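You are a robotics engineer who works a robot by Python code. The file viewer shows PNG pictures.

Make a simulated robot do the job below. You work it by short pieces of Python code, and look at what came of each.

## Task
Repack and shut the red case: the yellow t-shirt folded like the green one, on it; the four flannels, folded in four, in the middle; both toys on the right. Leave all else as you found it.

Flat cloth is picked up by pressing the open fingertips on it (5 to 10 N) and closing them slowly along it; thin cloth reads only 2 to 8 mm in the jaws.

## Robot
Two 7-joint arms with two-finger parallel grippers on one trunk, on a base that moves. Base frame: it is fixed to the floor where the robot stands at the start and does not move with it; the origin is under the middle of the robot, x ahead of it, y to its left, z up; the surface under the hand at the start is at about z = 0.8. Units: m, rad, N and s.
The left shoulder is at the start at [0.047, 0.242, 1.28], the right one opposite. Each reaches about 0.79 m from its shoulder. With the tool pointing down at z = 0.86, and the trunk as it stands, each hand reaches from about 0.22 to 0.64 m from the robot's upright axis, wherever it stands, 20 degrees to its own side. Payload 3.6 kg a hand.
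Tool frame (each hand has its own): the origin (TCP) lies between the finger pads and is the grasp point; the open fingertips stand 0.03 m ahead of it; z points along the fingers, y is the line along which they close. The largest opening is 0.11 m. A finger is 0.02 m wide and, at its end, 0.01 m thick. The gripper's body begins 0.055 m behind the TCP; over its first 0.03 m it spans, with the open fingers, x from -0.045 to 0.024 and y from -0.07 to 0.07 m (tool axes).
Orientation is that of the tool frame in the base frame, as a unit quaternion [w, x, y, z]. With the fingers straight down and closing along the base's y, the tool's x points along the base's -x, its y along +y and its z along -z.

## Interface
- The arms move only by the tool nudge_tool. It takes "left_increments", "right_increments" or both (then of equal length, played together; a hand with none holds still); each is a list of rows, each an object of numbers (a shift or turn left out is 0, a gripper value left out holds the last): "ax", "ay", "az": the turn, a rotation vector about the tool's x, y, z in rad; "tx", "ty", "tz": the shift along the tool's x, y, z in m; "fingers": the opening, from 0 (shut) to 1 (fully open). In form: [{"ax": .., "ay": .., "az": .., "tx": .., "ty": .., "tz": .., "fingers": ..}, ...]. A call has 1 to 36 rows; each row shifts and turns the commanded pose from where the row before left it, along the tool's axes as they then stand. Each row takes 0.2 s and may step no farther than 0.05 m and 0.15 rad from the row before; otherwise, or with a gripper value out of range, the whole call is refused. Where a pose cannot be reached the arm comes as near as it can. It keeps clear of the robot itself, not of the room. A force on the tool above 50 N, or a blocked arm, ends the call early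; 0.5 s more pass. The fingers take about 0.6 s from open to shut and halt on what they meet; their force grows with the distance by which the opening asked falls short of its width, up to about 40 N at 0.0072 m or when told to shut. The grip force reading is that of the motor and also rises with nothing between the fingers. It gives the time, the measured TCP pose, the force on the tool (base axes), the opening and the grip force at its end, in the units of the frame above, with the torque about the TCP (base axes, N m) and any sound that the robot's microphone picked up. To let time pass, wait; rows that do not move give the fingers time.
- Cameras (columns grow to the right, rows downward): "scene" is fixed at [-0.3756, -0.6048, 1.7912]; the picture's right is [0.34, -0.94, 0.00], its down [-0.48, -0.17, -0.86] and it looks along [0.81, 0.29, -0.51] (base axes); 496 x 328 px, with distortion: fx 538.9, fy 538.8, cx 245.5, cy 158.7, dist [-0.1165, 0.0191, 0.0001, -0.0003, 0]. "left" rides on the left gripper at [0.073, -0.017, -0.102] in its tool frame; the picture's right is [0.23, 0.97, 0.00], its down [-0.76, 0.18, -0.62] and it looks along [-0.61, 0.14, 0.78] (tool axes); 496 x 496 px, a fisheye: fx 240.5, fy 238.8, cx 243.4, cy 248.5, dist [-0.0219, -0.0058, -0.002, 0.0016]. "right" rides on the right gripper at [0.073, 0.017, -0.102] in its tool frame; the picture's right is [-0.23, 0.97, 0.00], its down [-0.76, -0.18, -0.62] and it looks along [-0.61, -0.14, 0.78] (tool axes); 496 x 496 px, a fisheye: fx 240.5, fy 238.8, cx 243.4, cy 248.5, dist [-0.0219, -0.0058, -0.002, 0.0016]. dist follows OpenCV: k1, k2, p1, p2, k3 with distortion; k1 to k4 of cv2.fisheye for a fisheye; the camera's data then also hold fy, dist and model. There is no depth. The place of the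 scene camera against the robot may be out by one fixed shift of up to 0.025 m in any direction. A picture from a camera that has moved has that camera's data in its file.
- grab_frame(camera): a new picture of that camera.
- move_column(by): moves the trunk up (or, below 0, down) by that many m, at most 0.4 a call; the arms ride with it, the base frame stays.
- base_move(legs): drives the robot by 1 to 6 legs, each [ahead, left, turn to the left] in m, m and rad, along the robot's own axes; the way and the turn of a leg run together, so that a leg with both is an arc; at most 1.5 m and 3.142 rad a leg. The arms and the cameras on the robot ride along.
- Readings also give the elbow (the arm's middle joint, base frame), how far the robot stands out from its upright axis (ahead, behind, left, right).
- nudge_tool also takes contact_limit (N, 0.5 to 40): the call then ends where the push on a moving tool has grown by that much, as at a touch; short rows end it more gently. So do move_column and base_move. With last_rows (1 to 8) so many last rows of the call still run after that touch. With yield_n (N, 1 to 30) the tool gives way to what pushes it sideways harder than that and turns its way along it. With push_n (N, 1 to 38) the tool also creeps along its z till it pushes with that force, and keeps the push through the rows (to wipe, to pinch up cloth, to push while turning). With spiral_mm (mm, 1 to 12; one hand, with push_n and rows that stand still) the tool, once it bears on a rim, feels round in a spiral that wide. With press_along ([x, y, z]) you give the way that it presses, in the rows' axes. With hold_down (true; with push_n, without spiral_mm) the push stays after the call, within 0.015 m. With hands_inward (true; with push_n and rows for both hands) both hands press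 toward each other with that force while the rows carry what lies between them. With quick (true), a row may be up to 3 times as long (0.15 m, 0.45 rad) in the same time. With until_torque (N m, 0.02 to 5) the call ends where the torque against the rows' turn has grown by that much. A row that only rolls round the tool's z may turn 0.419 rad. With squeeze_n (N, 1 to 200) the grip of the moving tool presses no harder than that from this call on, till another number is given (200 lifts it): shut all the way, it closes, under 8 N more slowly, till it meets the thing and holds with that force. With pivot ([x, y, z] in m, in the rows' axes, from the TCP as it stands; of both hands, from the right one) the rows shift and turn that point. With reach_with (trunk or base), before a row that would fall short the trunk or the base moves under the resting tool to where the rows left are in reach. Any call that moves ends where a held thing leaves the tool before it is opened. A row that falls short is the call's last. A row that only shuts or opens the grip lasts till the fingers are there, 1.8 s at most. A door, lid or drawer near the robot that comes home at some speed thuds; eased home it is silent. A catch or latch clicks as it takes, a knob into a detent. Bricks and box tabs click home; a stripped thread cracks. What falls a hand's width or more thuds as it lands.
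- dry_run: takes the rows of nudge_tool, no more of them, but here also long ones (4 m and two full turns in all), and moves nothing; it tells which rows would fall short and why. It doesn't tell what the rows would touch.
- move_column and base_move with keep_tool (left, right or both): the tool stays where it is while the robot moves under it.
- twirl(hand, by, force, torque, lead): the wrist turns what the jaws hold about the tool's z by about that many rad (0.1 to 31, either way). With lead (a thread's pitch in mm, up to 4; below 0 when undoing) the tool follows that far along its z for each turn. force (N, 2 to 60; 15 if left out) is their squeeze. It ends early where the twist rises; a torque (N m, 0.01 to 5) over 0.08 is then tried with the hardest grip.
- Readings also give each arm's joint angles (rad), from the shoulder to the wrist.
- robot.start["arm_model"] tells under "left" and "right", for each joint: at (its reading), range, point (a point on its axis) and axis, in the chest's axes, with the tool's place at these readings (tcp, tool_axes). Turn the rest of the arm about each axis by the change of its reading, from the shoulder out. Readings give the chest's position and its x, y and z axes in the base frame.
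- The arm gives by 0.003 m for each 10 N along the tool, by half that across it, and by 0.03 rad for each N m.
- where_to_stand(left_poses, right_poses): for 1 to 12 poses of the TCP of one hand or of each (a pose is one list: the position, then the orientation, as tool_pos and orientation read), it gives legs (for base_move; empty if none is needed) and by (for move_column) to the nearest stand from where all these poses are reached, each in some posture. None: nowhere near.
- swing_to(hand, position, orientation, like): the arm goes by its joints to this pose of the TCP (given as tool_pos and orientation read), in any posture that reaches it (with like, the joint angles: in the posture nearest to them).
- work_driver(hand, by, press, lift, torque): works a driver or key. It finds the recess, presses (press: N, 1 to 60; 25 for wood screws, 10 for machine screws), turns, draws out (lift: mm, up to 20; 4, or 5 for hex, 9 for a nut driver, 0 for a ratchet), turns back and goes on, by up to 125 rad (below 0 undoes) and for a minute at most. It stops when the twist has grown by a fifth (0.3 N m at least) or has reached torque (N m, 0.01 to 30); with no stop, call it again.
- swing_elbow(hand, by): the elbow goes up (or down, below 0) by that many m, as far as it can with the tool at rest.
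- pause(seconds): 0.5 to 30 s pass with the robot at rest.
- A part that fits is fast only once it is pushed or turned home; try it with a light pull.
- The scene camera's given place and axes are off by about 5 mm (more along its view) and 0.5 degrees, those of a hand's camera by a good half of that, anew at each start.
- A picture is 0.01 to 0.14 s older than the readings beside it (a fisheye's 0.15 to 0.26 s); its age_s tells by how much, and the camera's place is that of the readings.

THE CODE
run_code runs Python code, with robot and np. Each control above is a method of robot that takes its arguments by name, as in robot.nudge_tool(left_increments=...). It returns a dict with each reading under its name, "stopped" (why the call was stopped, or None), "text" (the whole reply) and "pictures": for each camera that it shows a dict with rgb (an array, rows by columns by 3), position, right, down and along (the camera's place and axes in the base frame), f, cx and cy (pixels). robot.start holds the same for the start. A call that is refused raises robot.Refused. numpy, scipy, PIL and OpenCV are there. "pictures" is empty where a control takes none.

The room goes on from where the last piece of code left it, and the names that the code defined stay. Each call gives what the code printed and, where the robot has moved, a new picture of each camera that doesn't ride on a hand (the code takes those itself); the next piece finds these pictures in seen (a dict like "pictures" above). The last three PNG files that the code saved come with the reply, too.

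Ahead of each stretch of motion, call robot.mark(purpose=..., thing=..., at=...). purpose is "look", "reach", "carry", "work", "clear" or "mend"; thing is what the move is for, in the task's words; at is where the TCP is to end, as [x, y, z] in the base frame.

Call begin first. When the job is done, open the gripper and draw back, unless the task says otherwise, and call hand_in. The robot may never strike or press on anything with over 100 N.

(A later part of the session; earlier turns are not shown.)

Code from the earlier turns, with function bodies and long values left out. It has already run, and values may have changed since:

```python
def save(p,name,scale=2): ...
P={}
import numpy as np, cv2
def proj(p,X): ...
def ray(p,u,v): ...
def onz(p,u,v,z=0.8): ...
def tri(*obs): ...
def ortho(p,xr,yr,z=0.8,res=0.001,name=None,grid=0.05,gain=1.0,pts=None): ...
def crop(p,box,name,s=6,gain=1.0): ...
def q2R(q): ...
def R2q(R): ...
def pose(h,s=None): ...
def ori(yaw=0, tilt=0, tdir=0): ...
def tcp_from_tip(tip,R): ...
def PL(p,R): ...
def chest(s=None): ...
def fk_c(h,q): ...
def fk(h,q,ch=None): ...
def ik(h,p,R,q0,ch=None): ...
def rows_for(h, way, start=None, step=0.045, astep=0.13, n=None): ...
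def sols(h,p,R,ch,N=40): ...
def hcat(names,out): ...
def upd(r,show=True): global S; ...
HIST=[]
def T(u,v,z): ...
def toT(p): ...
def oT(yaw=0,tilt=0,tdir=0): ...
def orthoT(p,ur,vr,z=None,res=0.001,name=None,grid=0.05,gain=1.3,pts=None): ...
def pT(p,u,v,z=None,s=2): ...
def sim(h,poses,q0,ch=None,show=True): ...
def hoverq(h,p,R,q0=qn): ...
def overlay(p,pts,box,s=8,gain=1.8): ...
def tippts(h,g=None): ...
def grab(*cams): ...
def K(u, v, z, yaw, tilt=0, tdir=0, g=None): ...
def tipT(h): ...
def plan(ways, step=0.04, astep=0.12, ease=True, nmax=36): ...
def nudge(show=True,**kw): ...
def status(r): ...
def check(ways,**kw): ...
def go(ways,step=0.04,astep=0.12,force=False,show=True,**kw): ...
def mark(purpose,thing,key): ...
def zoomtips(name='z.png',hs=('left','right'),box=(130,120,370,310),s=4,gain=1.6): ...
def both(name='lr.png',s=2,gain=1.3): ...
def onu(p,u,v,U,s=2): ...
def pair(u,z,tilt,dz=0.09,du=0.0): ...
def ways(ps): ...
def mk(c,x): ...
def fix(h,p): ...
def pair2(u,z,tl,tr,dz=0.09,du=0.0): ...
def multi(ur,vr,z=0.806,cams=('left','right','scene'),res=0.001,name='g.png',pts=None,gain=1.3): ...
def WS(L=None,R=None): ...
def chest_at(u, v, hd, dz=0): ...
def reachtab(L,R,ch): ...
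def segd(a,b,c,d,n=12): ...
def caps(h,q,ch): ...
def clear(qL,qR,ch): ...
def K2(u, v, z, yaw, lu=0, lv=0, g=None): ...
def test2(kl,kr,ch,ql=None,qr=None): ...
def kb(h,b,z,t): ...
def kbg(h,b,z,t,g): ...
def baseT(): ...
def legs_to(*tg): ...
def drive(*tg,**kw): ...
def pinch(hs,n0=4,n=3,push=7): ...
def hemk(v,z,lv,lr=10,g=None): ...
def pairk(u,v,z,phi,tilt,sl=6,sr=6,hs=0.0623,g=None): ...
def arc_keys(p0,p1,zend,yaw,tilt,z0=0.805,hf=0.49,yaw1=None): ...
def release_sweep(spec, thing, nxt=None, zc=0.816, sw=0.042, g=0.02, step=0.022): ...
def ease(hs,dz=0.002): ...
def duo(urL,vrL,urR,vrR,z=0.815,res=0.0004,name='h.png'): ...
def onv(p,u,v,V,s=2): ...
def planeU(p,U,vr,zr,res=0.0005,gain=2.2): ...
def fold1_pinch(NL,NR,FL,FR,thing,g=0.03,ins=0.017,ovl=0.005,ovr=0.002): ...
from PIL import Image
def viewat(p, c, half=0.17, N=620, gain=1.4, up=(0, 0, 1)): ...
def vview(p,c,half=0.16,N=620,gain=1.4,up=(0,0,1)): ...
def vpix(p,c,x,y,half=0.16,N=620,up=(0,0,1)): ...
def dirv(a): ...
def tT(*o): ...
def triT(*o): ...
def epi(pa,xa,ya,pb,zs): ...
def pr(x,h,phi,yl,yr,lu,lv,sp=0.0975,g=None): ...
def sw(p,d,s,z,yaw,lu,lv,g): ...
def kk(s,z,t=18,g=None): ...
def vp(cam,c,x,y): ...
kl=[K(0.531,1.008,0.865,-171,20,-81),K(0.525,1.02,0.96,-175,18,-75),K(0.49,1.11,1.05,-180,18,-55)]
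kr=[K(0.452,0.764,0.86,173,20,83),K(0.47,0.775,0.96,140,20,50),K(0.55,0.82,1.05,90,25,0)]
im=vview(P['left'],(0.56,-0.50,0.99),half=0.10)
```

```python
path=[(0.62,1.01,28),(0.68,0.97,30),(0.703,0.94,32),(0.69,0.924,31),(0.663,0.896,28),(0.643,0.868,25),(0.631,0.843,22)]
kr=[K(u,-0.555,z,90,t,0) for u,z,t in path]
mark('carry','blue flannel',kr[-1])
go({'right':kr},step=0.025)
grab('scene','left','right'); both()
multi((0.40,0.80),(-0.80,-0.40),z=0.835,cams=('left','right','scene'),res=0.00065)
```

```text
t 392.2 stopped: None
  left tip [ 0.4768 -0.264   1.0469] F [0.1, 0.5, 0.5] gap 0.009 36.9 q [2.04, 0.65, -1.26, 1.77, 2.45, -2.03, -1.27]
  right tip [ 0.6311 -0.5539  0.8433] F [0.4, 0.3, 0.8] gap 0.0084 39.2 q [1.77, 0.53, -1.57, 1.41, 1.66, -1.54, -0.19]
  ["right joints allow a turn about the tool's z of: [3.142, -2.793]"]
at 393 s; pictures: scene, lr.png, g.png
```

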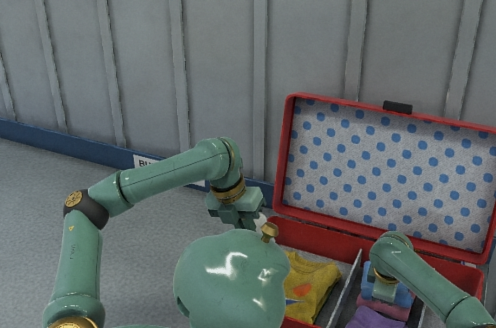

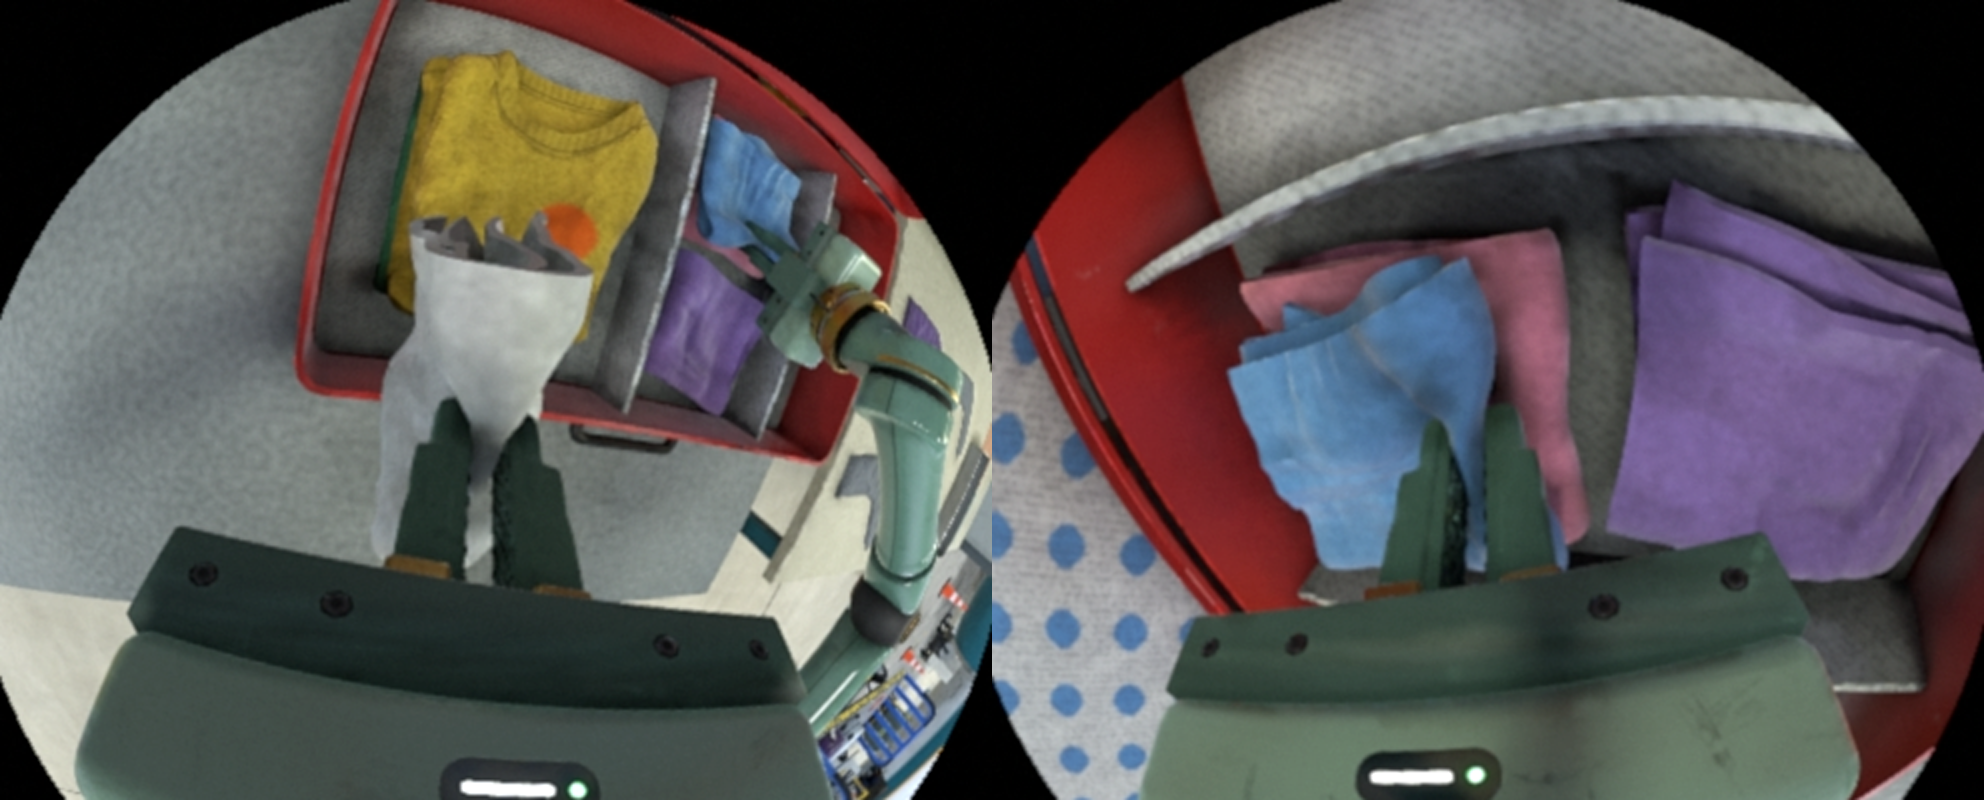

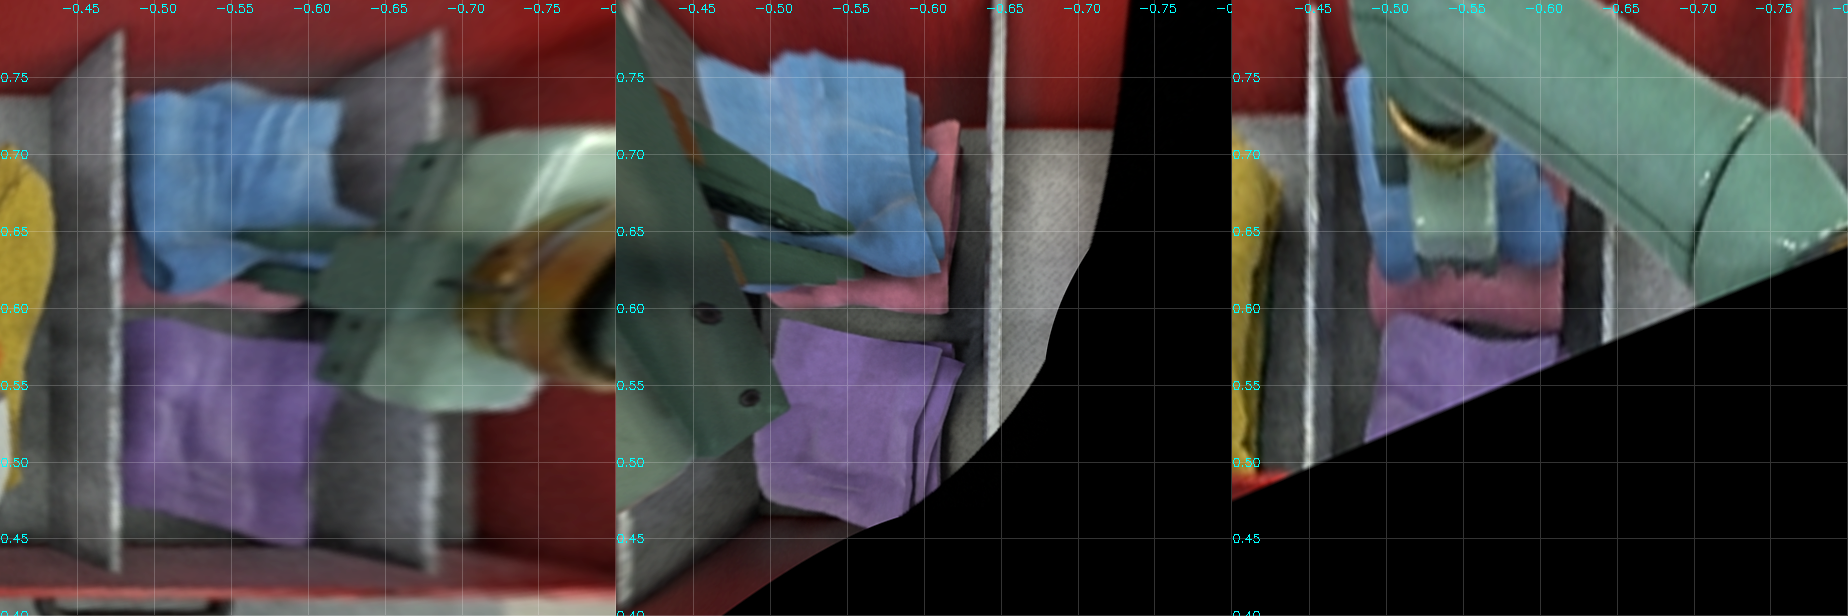

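```python
def blocked(c,X):
    # case body box and lid slab, T frame
    for s in np.linspace(0.0,1,200)[1:-1]:
        q=c+(X-c)*s
        if -0.772<q[1]<-0.195:
            if 0.43<q[0]<0.768 and q[2]<0.887: return True
            if 0.887<q[2]<1.21 and abs(q[0]-(0.775+(q[2]-0.89)*0.365+0.012))<0.025: return True
    return False
res=[]
for i,(nm,p) in enumerate(HIST):
    if nm=='scene': continue
    c=toT(p['position']); n=0; sc=[]
    for X in ([0.85,-0.58,0.825],[0.85,-0.72,0.825],[0.86,-0.35,0.825]):
        X=np.array(X); uv=np.asarray(proj(p,np.array(T(*X))[None])).ravel()
        d=np.array(T(*X))-np.array(p['position'])
        ok=(np.hypot(uv[0]-243,uv[1]-248)<255 and 0<uv[0]<496 and 0<uv[1]<496 and d@np.array(p['along'])>0 and not (uv[1]>275 and 60<uv[0]<410)) and not blocked(c,X)
        sc.append(ok)
    if any(sc): res.append(i); print(i,nm,np.round(c,2),sc)
```

```text
100 right [0.32 0.83 1.05] [False, np.False_, True]
102 right [0.33 0.86 0.94] [False, False, True]
104 right [0.33 0.86 0.94] [False, False, True]
110 right [0.31 0.69 1.04] [False, False, True]
115 left [0.48 1.05 1.11] [False, False, True]
116 right [0.36 0.75 1.13] [False, False, True]
150 left [0.63 1.22 1.02] [True, True, True]
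at 393 s; pictures: none, as the robot has not moved
```

```python
ims=[vview(HIST[i][1],(0.85,-0.45,0.84),half=0.22,gain=1.6) for i in (150,115,116)]
Image.fromarray(np.hstack(ims)).save('v.png')
p=[h[1] for h in HIST if h[0]=='right']
im=[vview(q,(0.85,-0.62,0.83),half=0.2,N=900,gain=2.0) for q in (p[-2],)]
im.append(vview(P['left'],(0.85,-0.62,0.83),half=0.2,N=900,gain=2.0))
Image.fromarray(np.hstack(im)).save('v2.png')
```

```text
at 393 s; pictures: v.png, v2.png
```

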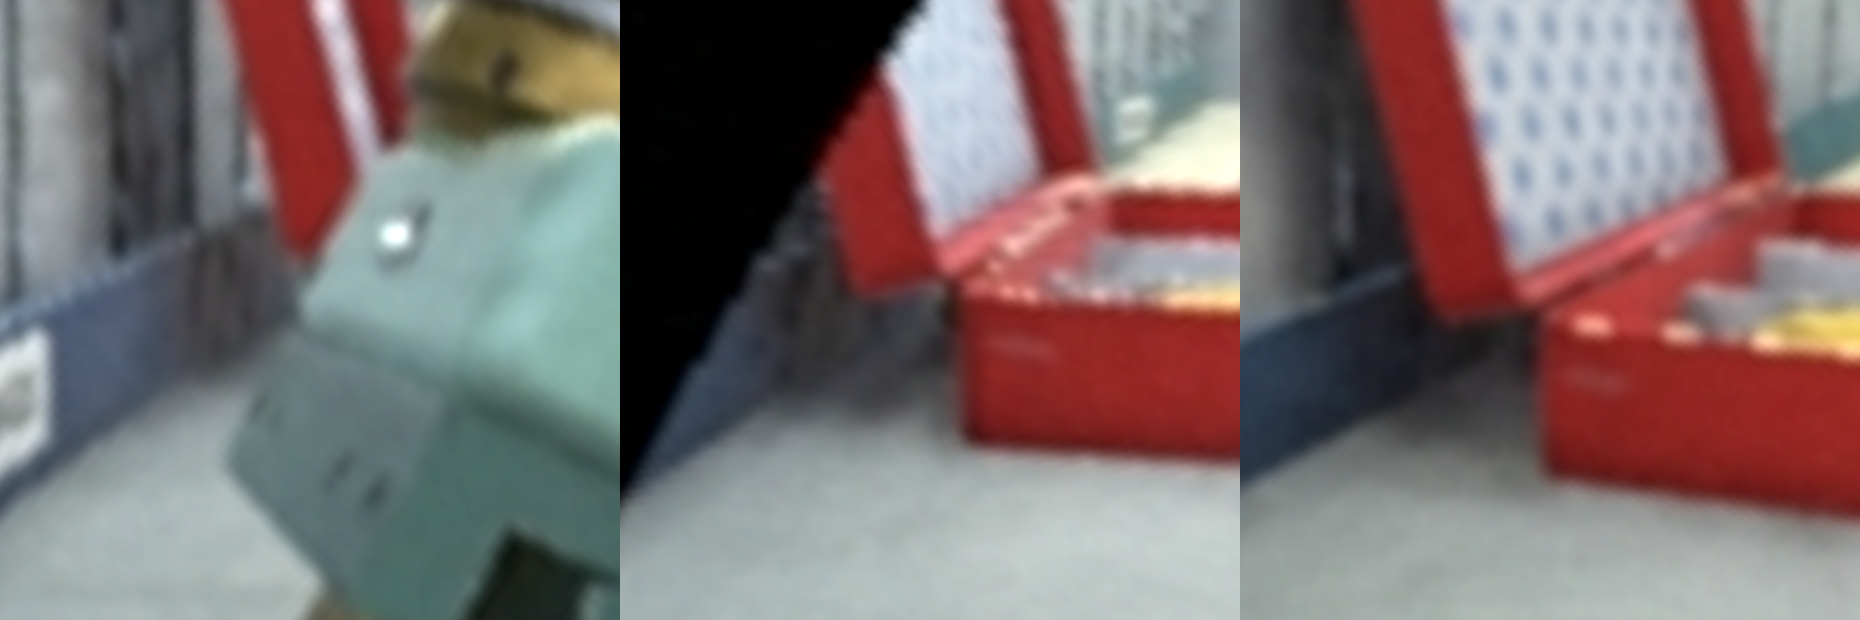

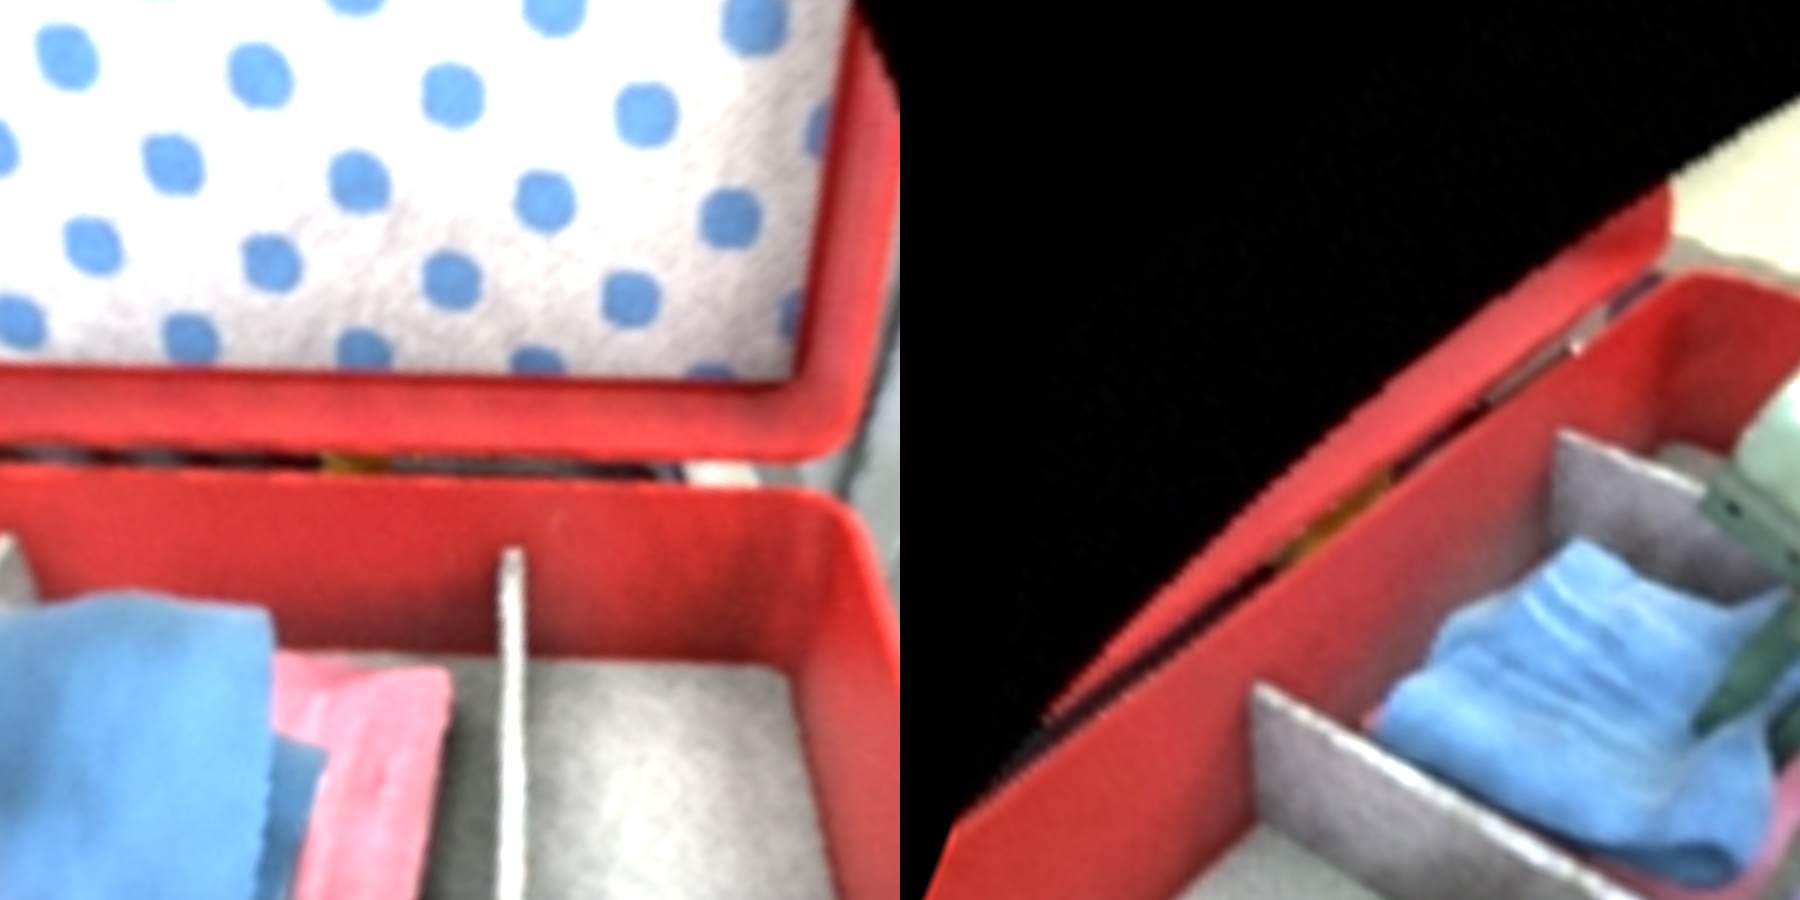

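```python
kr=[K(0.622,-0.557,0.865,90,22,0,g=0.034),K(0.61,-0.57,0.93,95,25,0,g=0.036),K(0.64,-0.69,1.0,135,55,0,g=0.045),K(0.74,-0.775,1.03,180,85,0,g=0.05)]
check({'right':kr})
mark('carry','blue flannel',K(0.629,-0.557,0.841,90,22,0))
go({'right':[K(0.629,-0.557,0.841,90,22,0)]},show=False)
mark('clear','blue flannel',kr[-1])
nudge(right_increments=[{'fingers':0.15},{'fingers':0.23},{'fingers':0.3}],show=False)
go({'right':kr},step=0.04)
grab('scene','left','right'); both()
multi((0.40,0.80),(-0.80,-0.40),z=0.835,cams=('left','scene'),res=0.00065)
```

```text
19 rows: every row is in reach
t 405.1 stopped: None
  left tip [ 0.4769 -0.2642  1.0469] F [0.0, 0.5, 0.5] gap 0.009 35.9 q [2.04, 0.65, -1.26, 1.77, 2.44, -2.03, -1.27]
  right tip [ 0.7399 -0.7759  1.0296] F [0.2, 0.0, -0.5] gap 0.0486 0.1 q [1.68, 1.01, -1.44, 1.46, 0.24, -0.52, -1.6]
  ["right joints allow a turn about the tool's z of: [6.283, -2.443]"]
at 405 s; pictures: scene, lr.png, g.png
```

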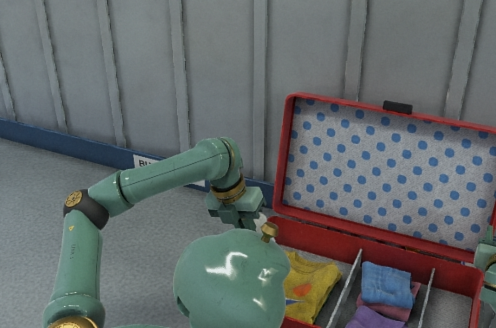

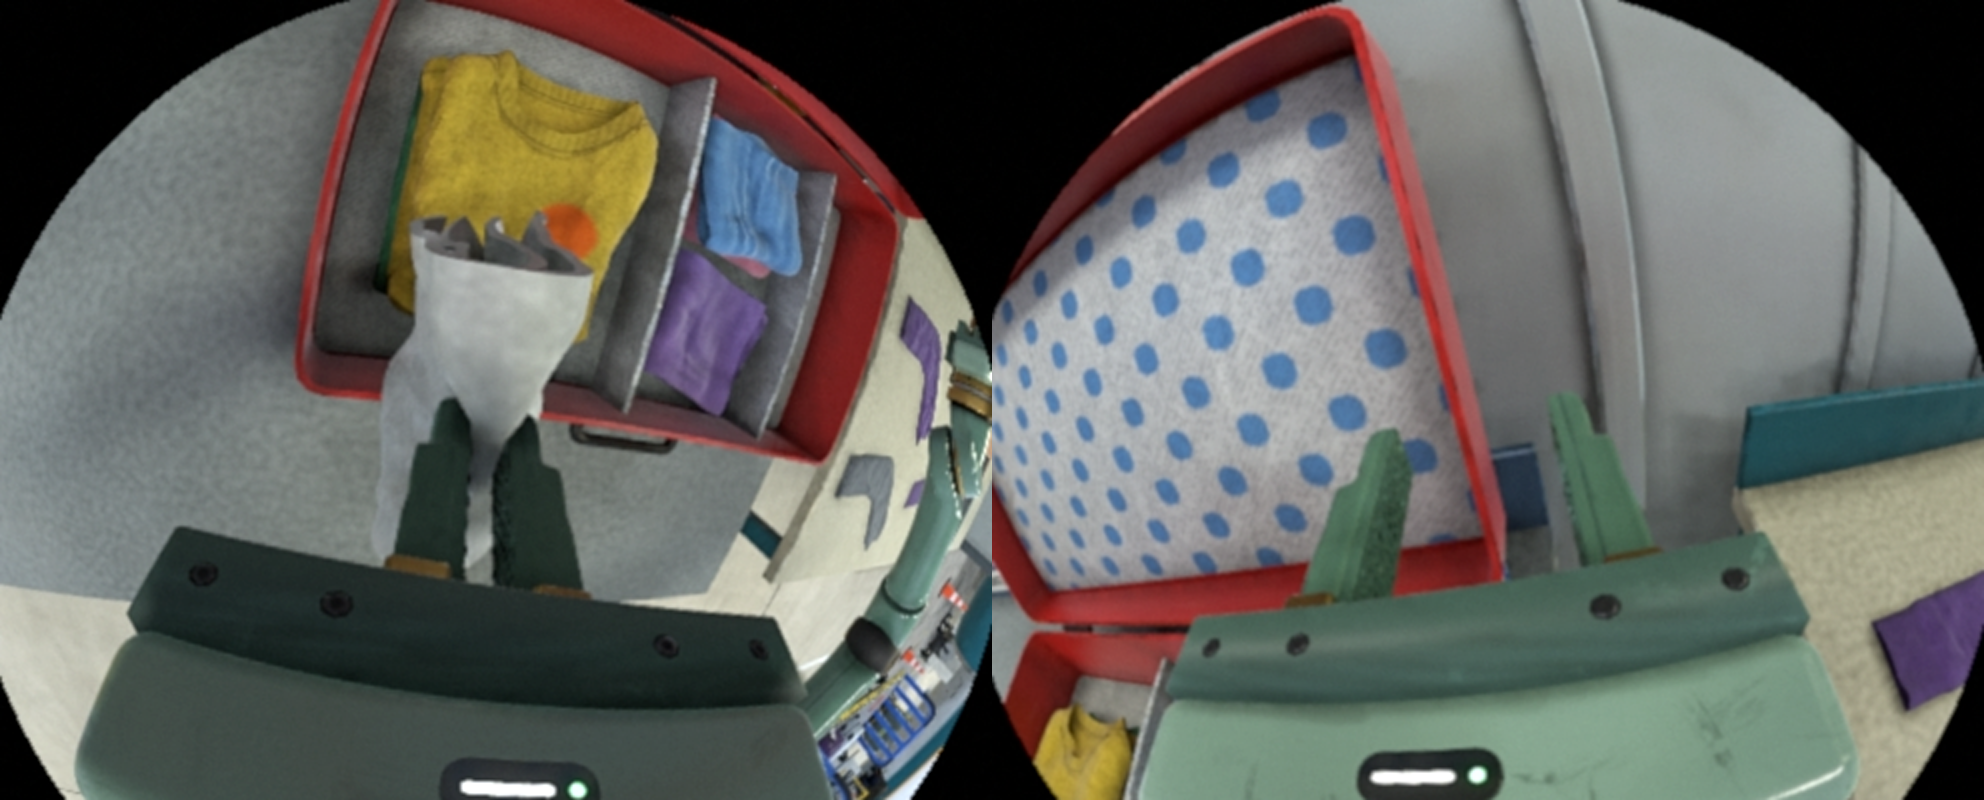

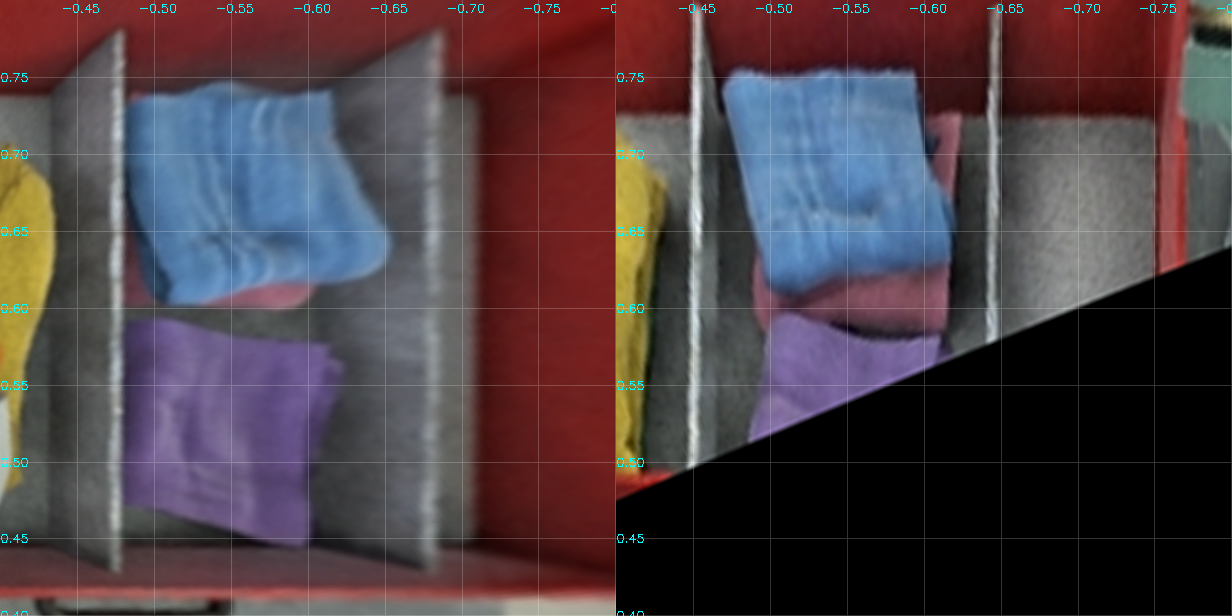

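```python
kl=[K(0.50,-0.40,1.04,-180,22,-80),K(0.522,-0.52,1.0,-182,28,-90),K(0.523,-0.565,0.958,-183,31,-93)]
rest=[K(0.523,-0.578,0.94,-183,32,-93),K(0.523,-0.568,0.925,-183,31,-93),K(0.524,-0.543,0.897,-183,27,-93),K(0.525,-0.523,0.868,-183,23,-93),K(0.526,-0.51,0.845,-183,20,-93)]
check({'left':kl+rest},step=0.04)
mark('carry','white flannel',rest[-1])
go({'left':kl},step=0.035)
grab('scene','left','right'); both()
crop(P['scene'],(280,200,496,328),'c1.png',s=6)
```

```text
13 rows: every row is in reach
t 408.4 stopped: None
  left tip [ 0.5225 -0.5642  0.9584] F [-0.4, 1.2, 0.5] gap 0.009 36.3 q [1.79, -0.2, -1.18, 0.87, 2.08, -1.68, -1.65]
  right tip [ 0.7399 -0.776   1.0296] F [0.4, 0.0, -0.4] gap 0.0486 0.0 q [1.68, 1.01, -1.44, 1.46, 0.24, -0.52, -1.6]
  ["left joints allow a turn about the tool's z of: [1.396, -4.887]"]
at 409 s; pictures: scene, lr.png, c1.png
```

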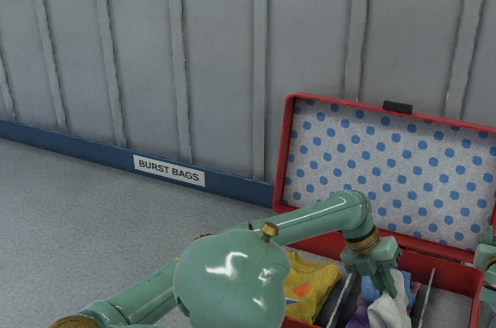

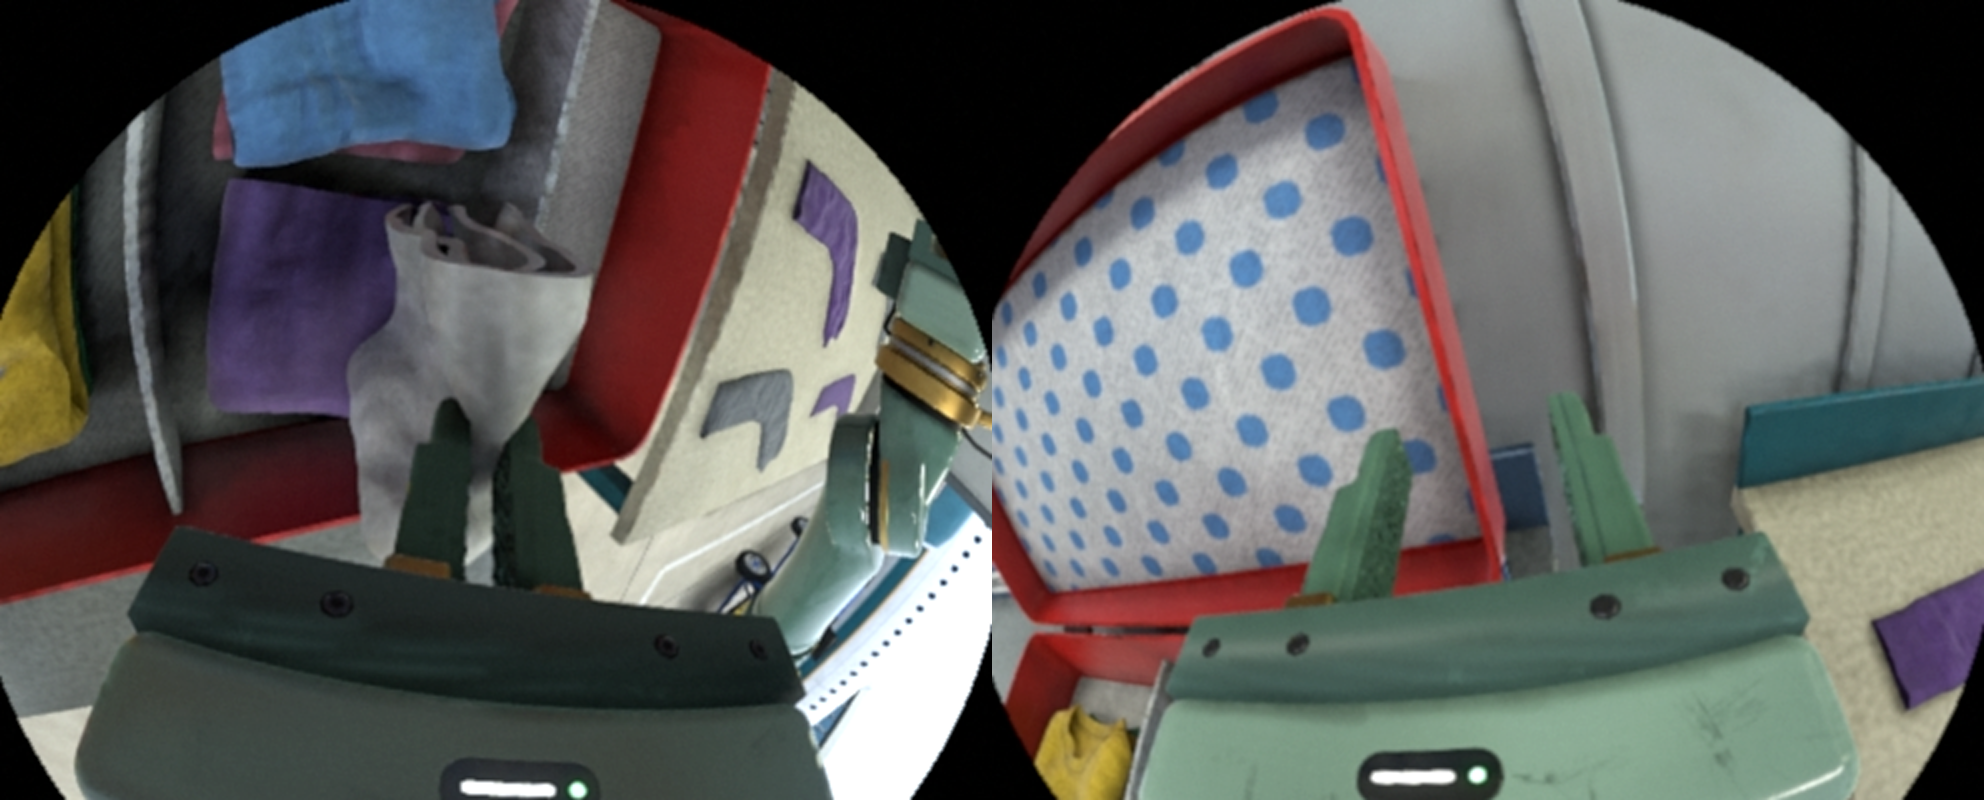

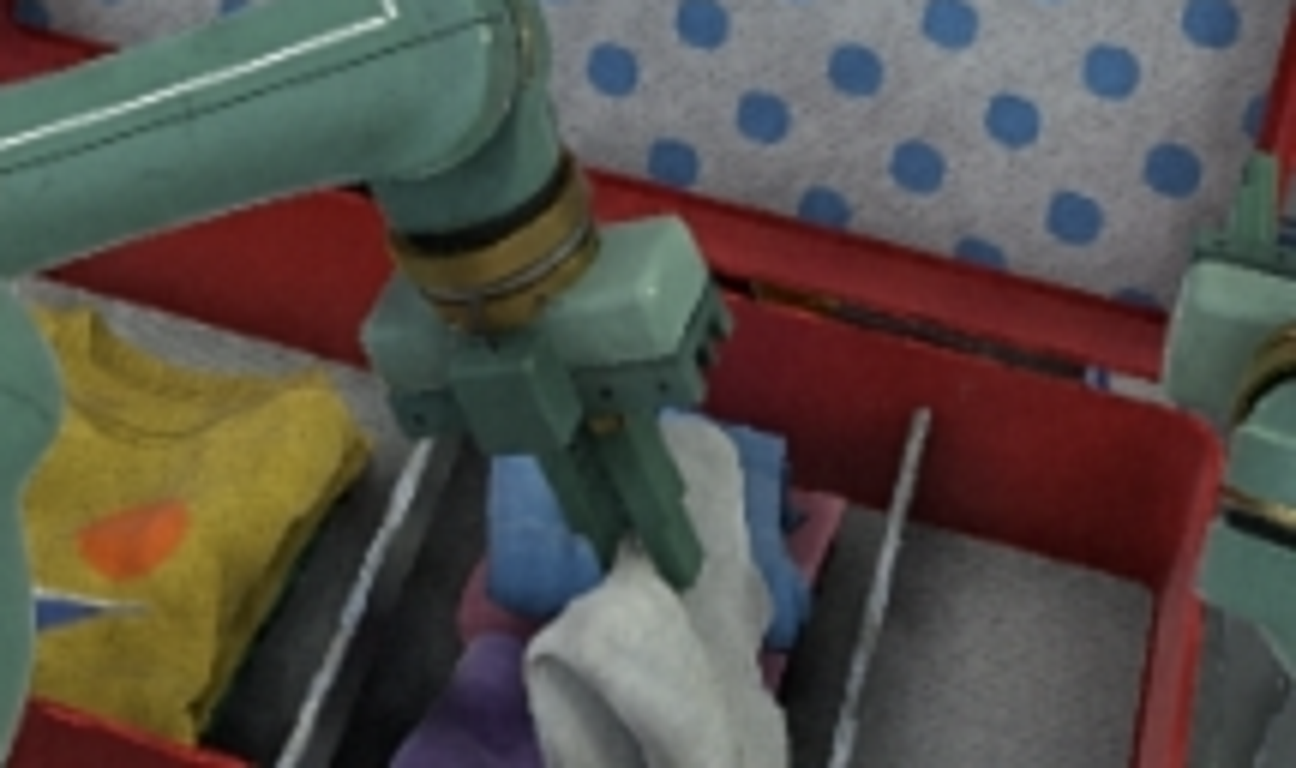

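```python
go({'left':rest},step=0.022)
grab('scene','left'); save(P['left'],'l.png')
multi((0.40,0.80),(-0.80,-0.40),z=0.84,cams=('left','scene'),res=0.00055)
```

```text
t 410.8 stopped: None
  left tip [ 0.5263 -0.5112  0.8452] F [-0.5, 0.8, 3.3] gap 0.009 36.8 q [1.65, -0.1, -1.33, 0.98, 1.97, -1.66, -1.66]
  right tip [ 0.7396 -0.776   1.0299] F [0.3, -0.2, -0.5] gap 0.0486 0.1 q [1.68, 1.01, -1.44, 1.46, 0.24, -0.53, -1.61]
  ["left joints allow a turn about the tool's z of: [1.396, -5.061]"]
at 411 s; pictures: scene, l.png, g.png
```

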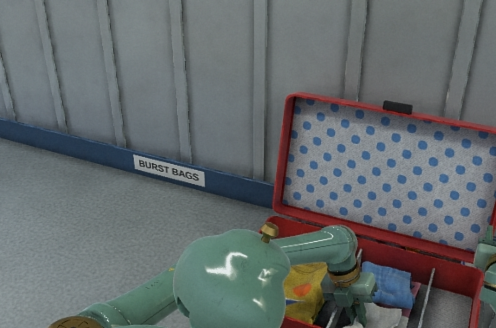

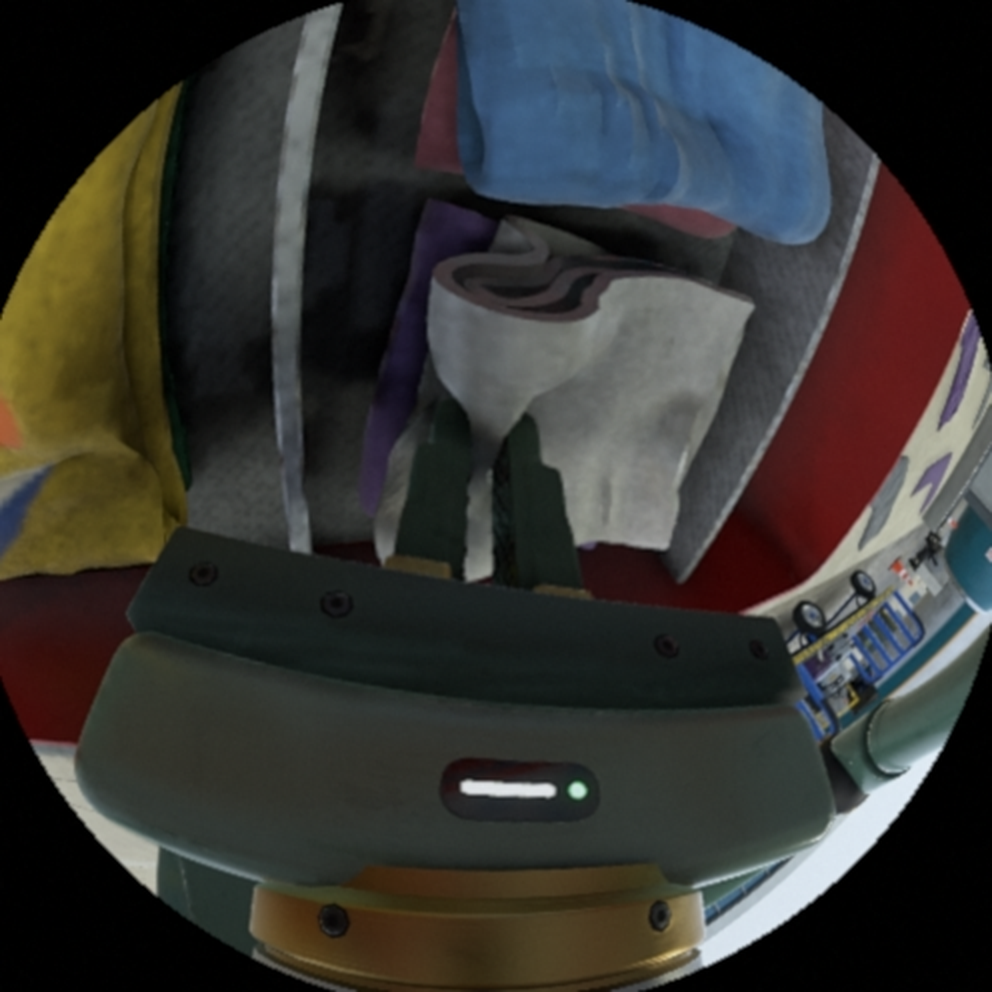

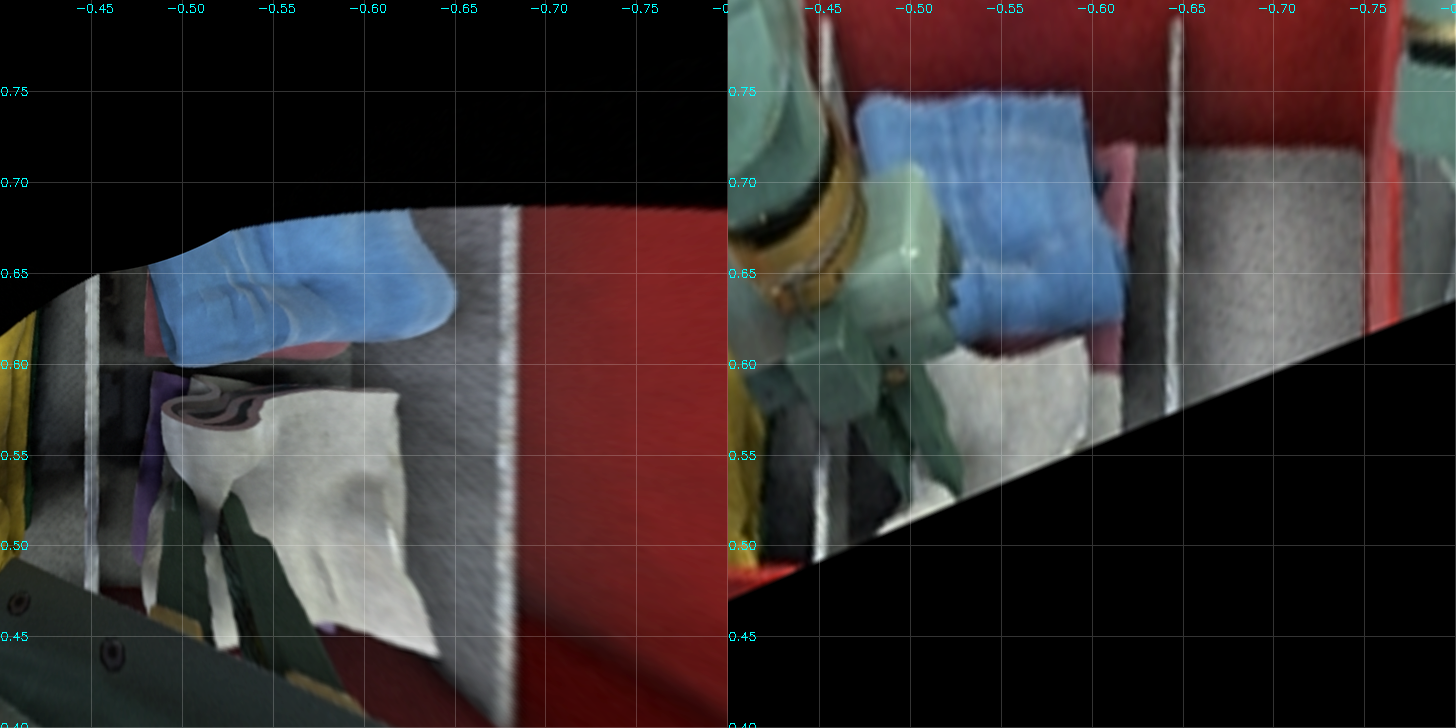

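```python
crop(P['left'],(190,85,390,225),'c1.png',s=8,gain=2.2)
crop(P['scene'],(310,255,440,328),'c2.png',s=10,gain=1.3)
```

```text
at 411 s; pictures: c1.png, c2.png
```

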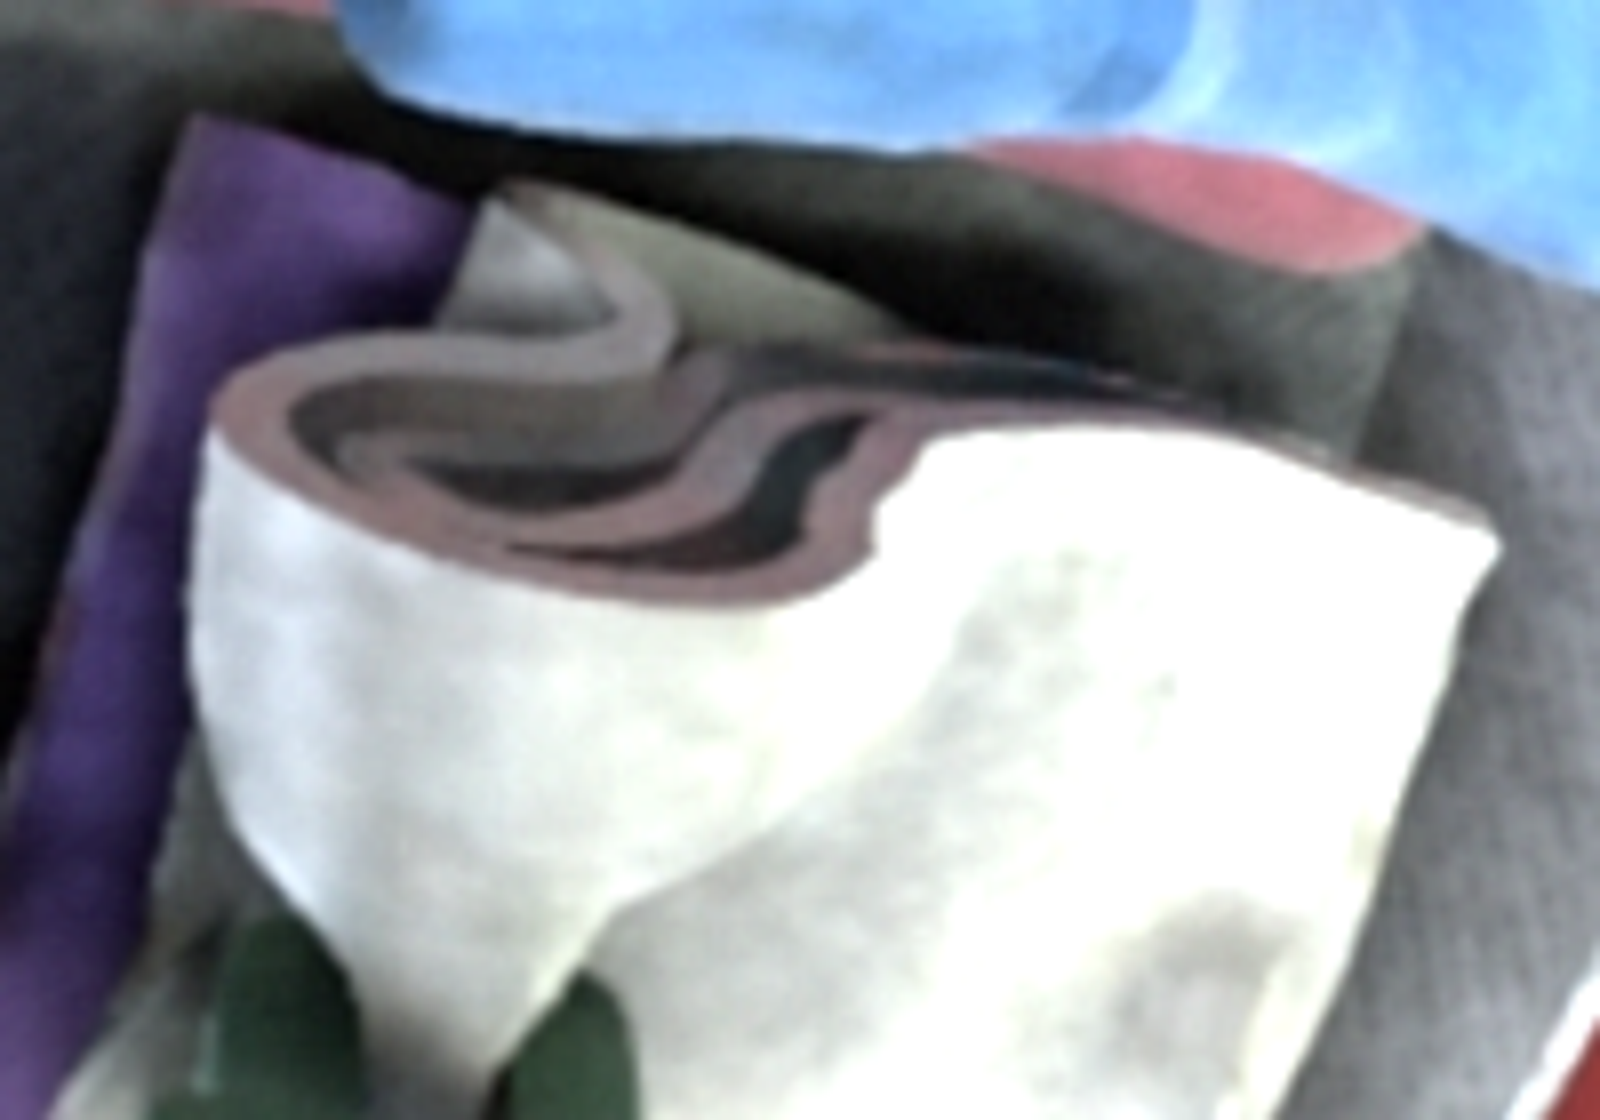

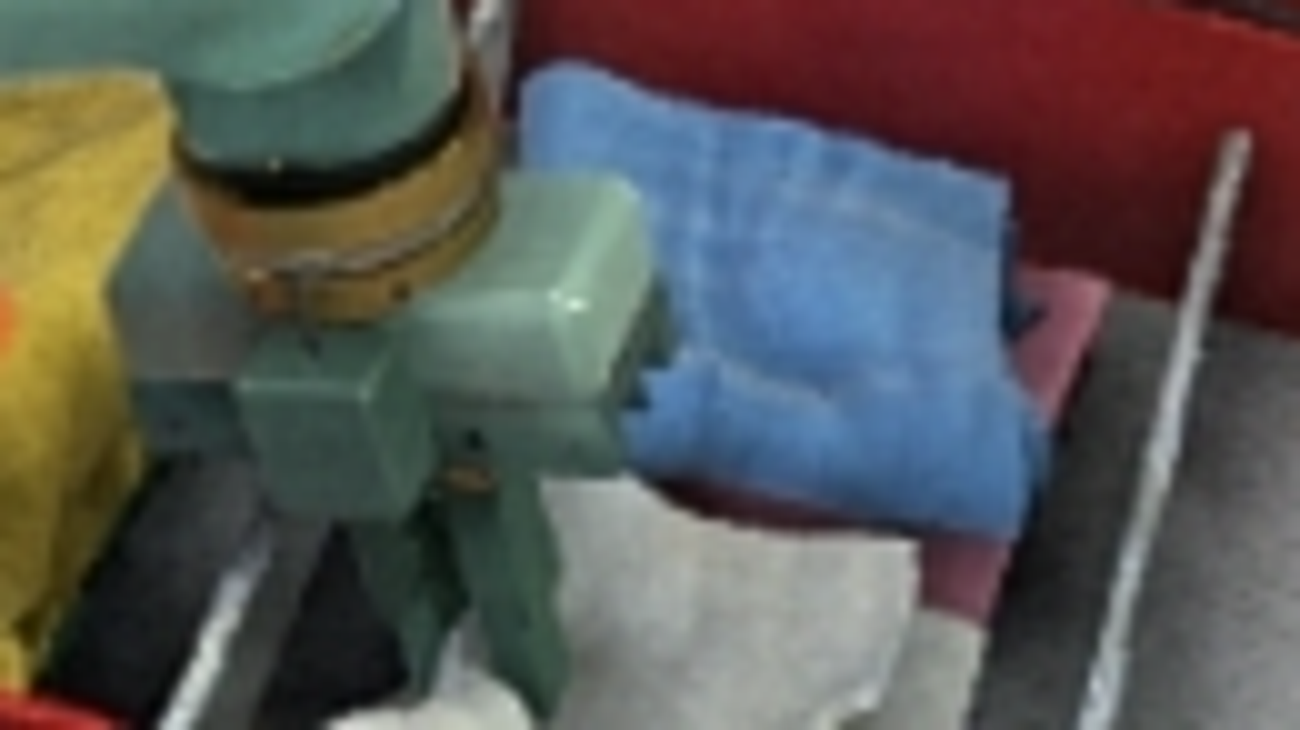

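```python
pl=[h[1] for h in HIST if h[0]=='left']
crop(pl[-2],(170,85,310,190),'c1.png',s=10,gain=2.2)
crop(pl[-3],(170,85,310,190),'c2.png',s=10,gain=1.5)
print(toT(pl[-2]['position']))
for nm,x,y in (('a',200,104),('b',220,102),('c',256,103),('d',228,104)):
    print(nm,[np.round(pT(pl[-2],x,y,z,s=1),3) for z in (0.825,0.84,0.86,0.88)])
```

```text
[ 0.60299189 -0.48608742  1.06329893]
a [array([ 0.575, -0.58 ,  0.825]), array([ 0.576, -0.574,  0.84 ]), array([ 0.579, -0.566,  0.86 ]), array([ 0.581, -0.558,  0.88 ])]
b [array([ 0.578, -0.602,  0.825]), array([ 0.58 , -0.594,  0.84 ]), array([ 0.582, -0.585,  0.86 ]), array([ 0.584, -0.575,  0.88 ])]
c [array([ 0.582, -0.646,  0.825]), array([ 0.583, -0.636,  0.84 ]), array([ 0.585, -0.623,  0.86 ]), array([ 0.587, -0.609,  0.88 ])]
d [array([ 0.577, -0.611,  0.825]), array([ 0.578, -0.604,  0.84 ]), array([ 0.58 , -0.593,  0.86 ]), array([ 0.583, -0.582,  0.88 ])]
at 411 s; pictures: c1.png, c2.png
```

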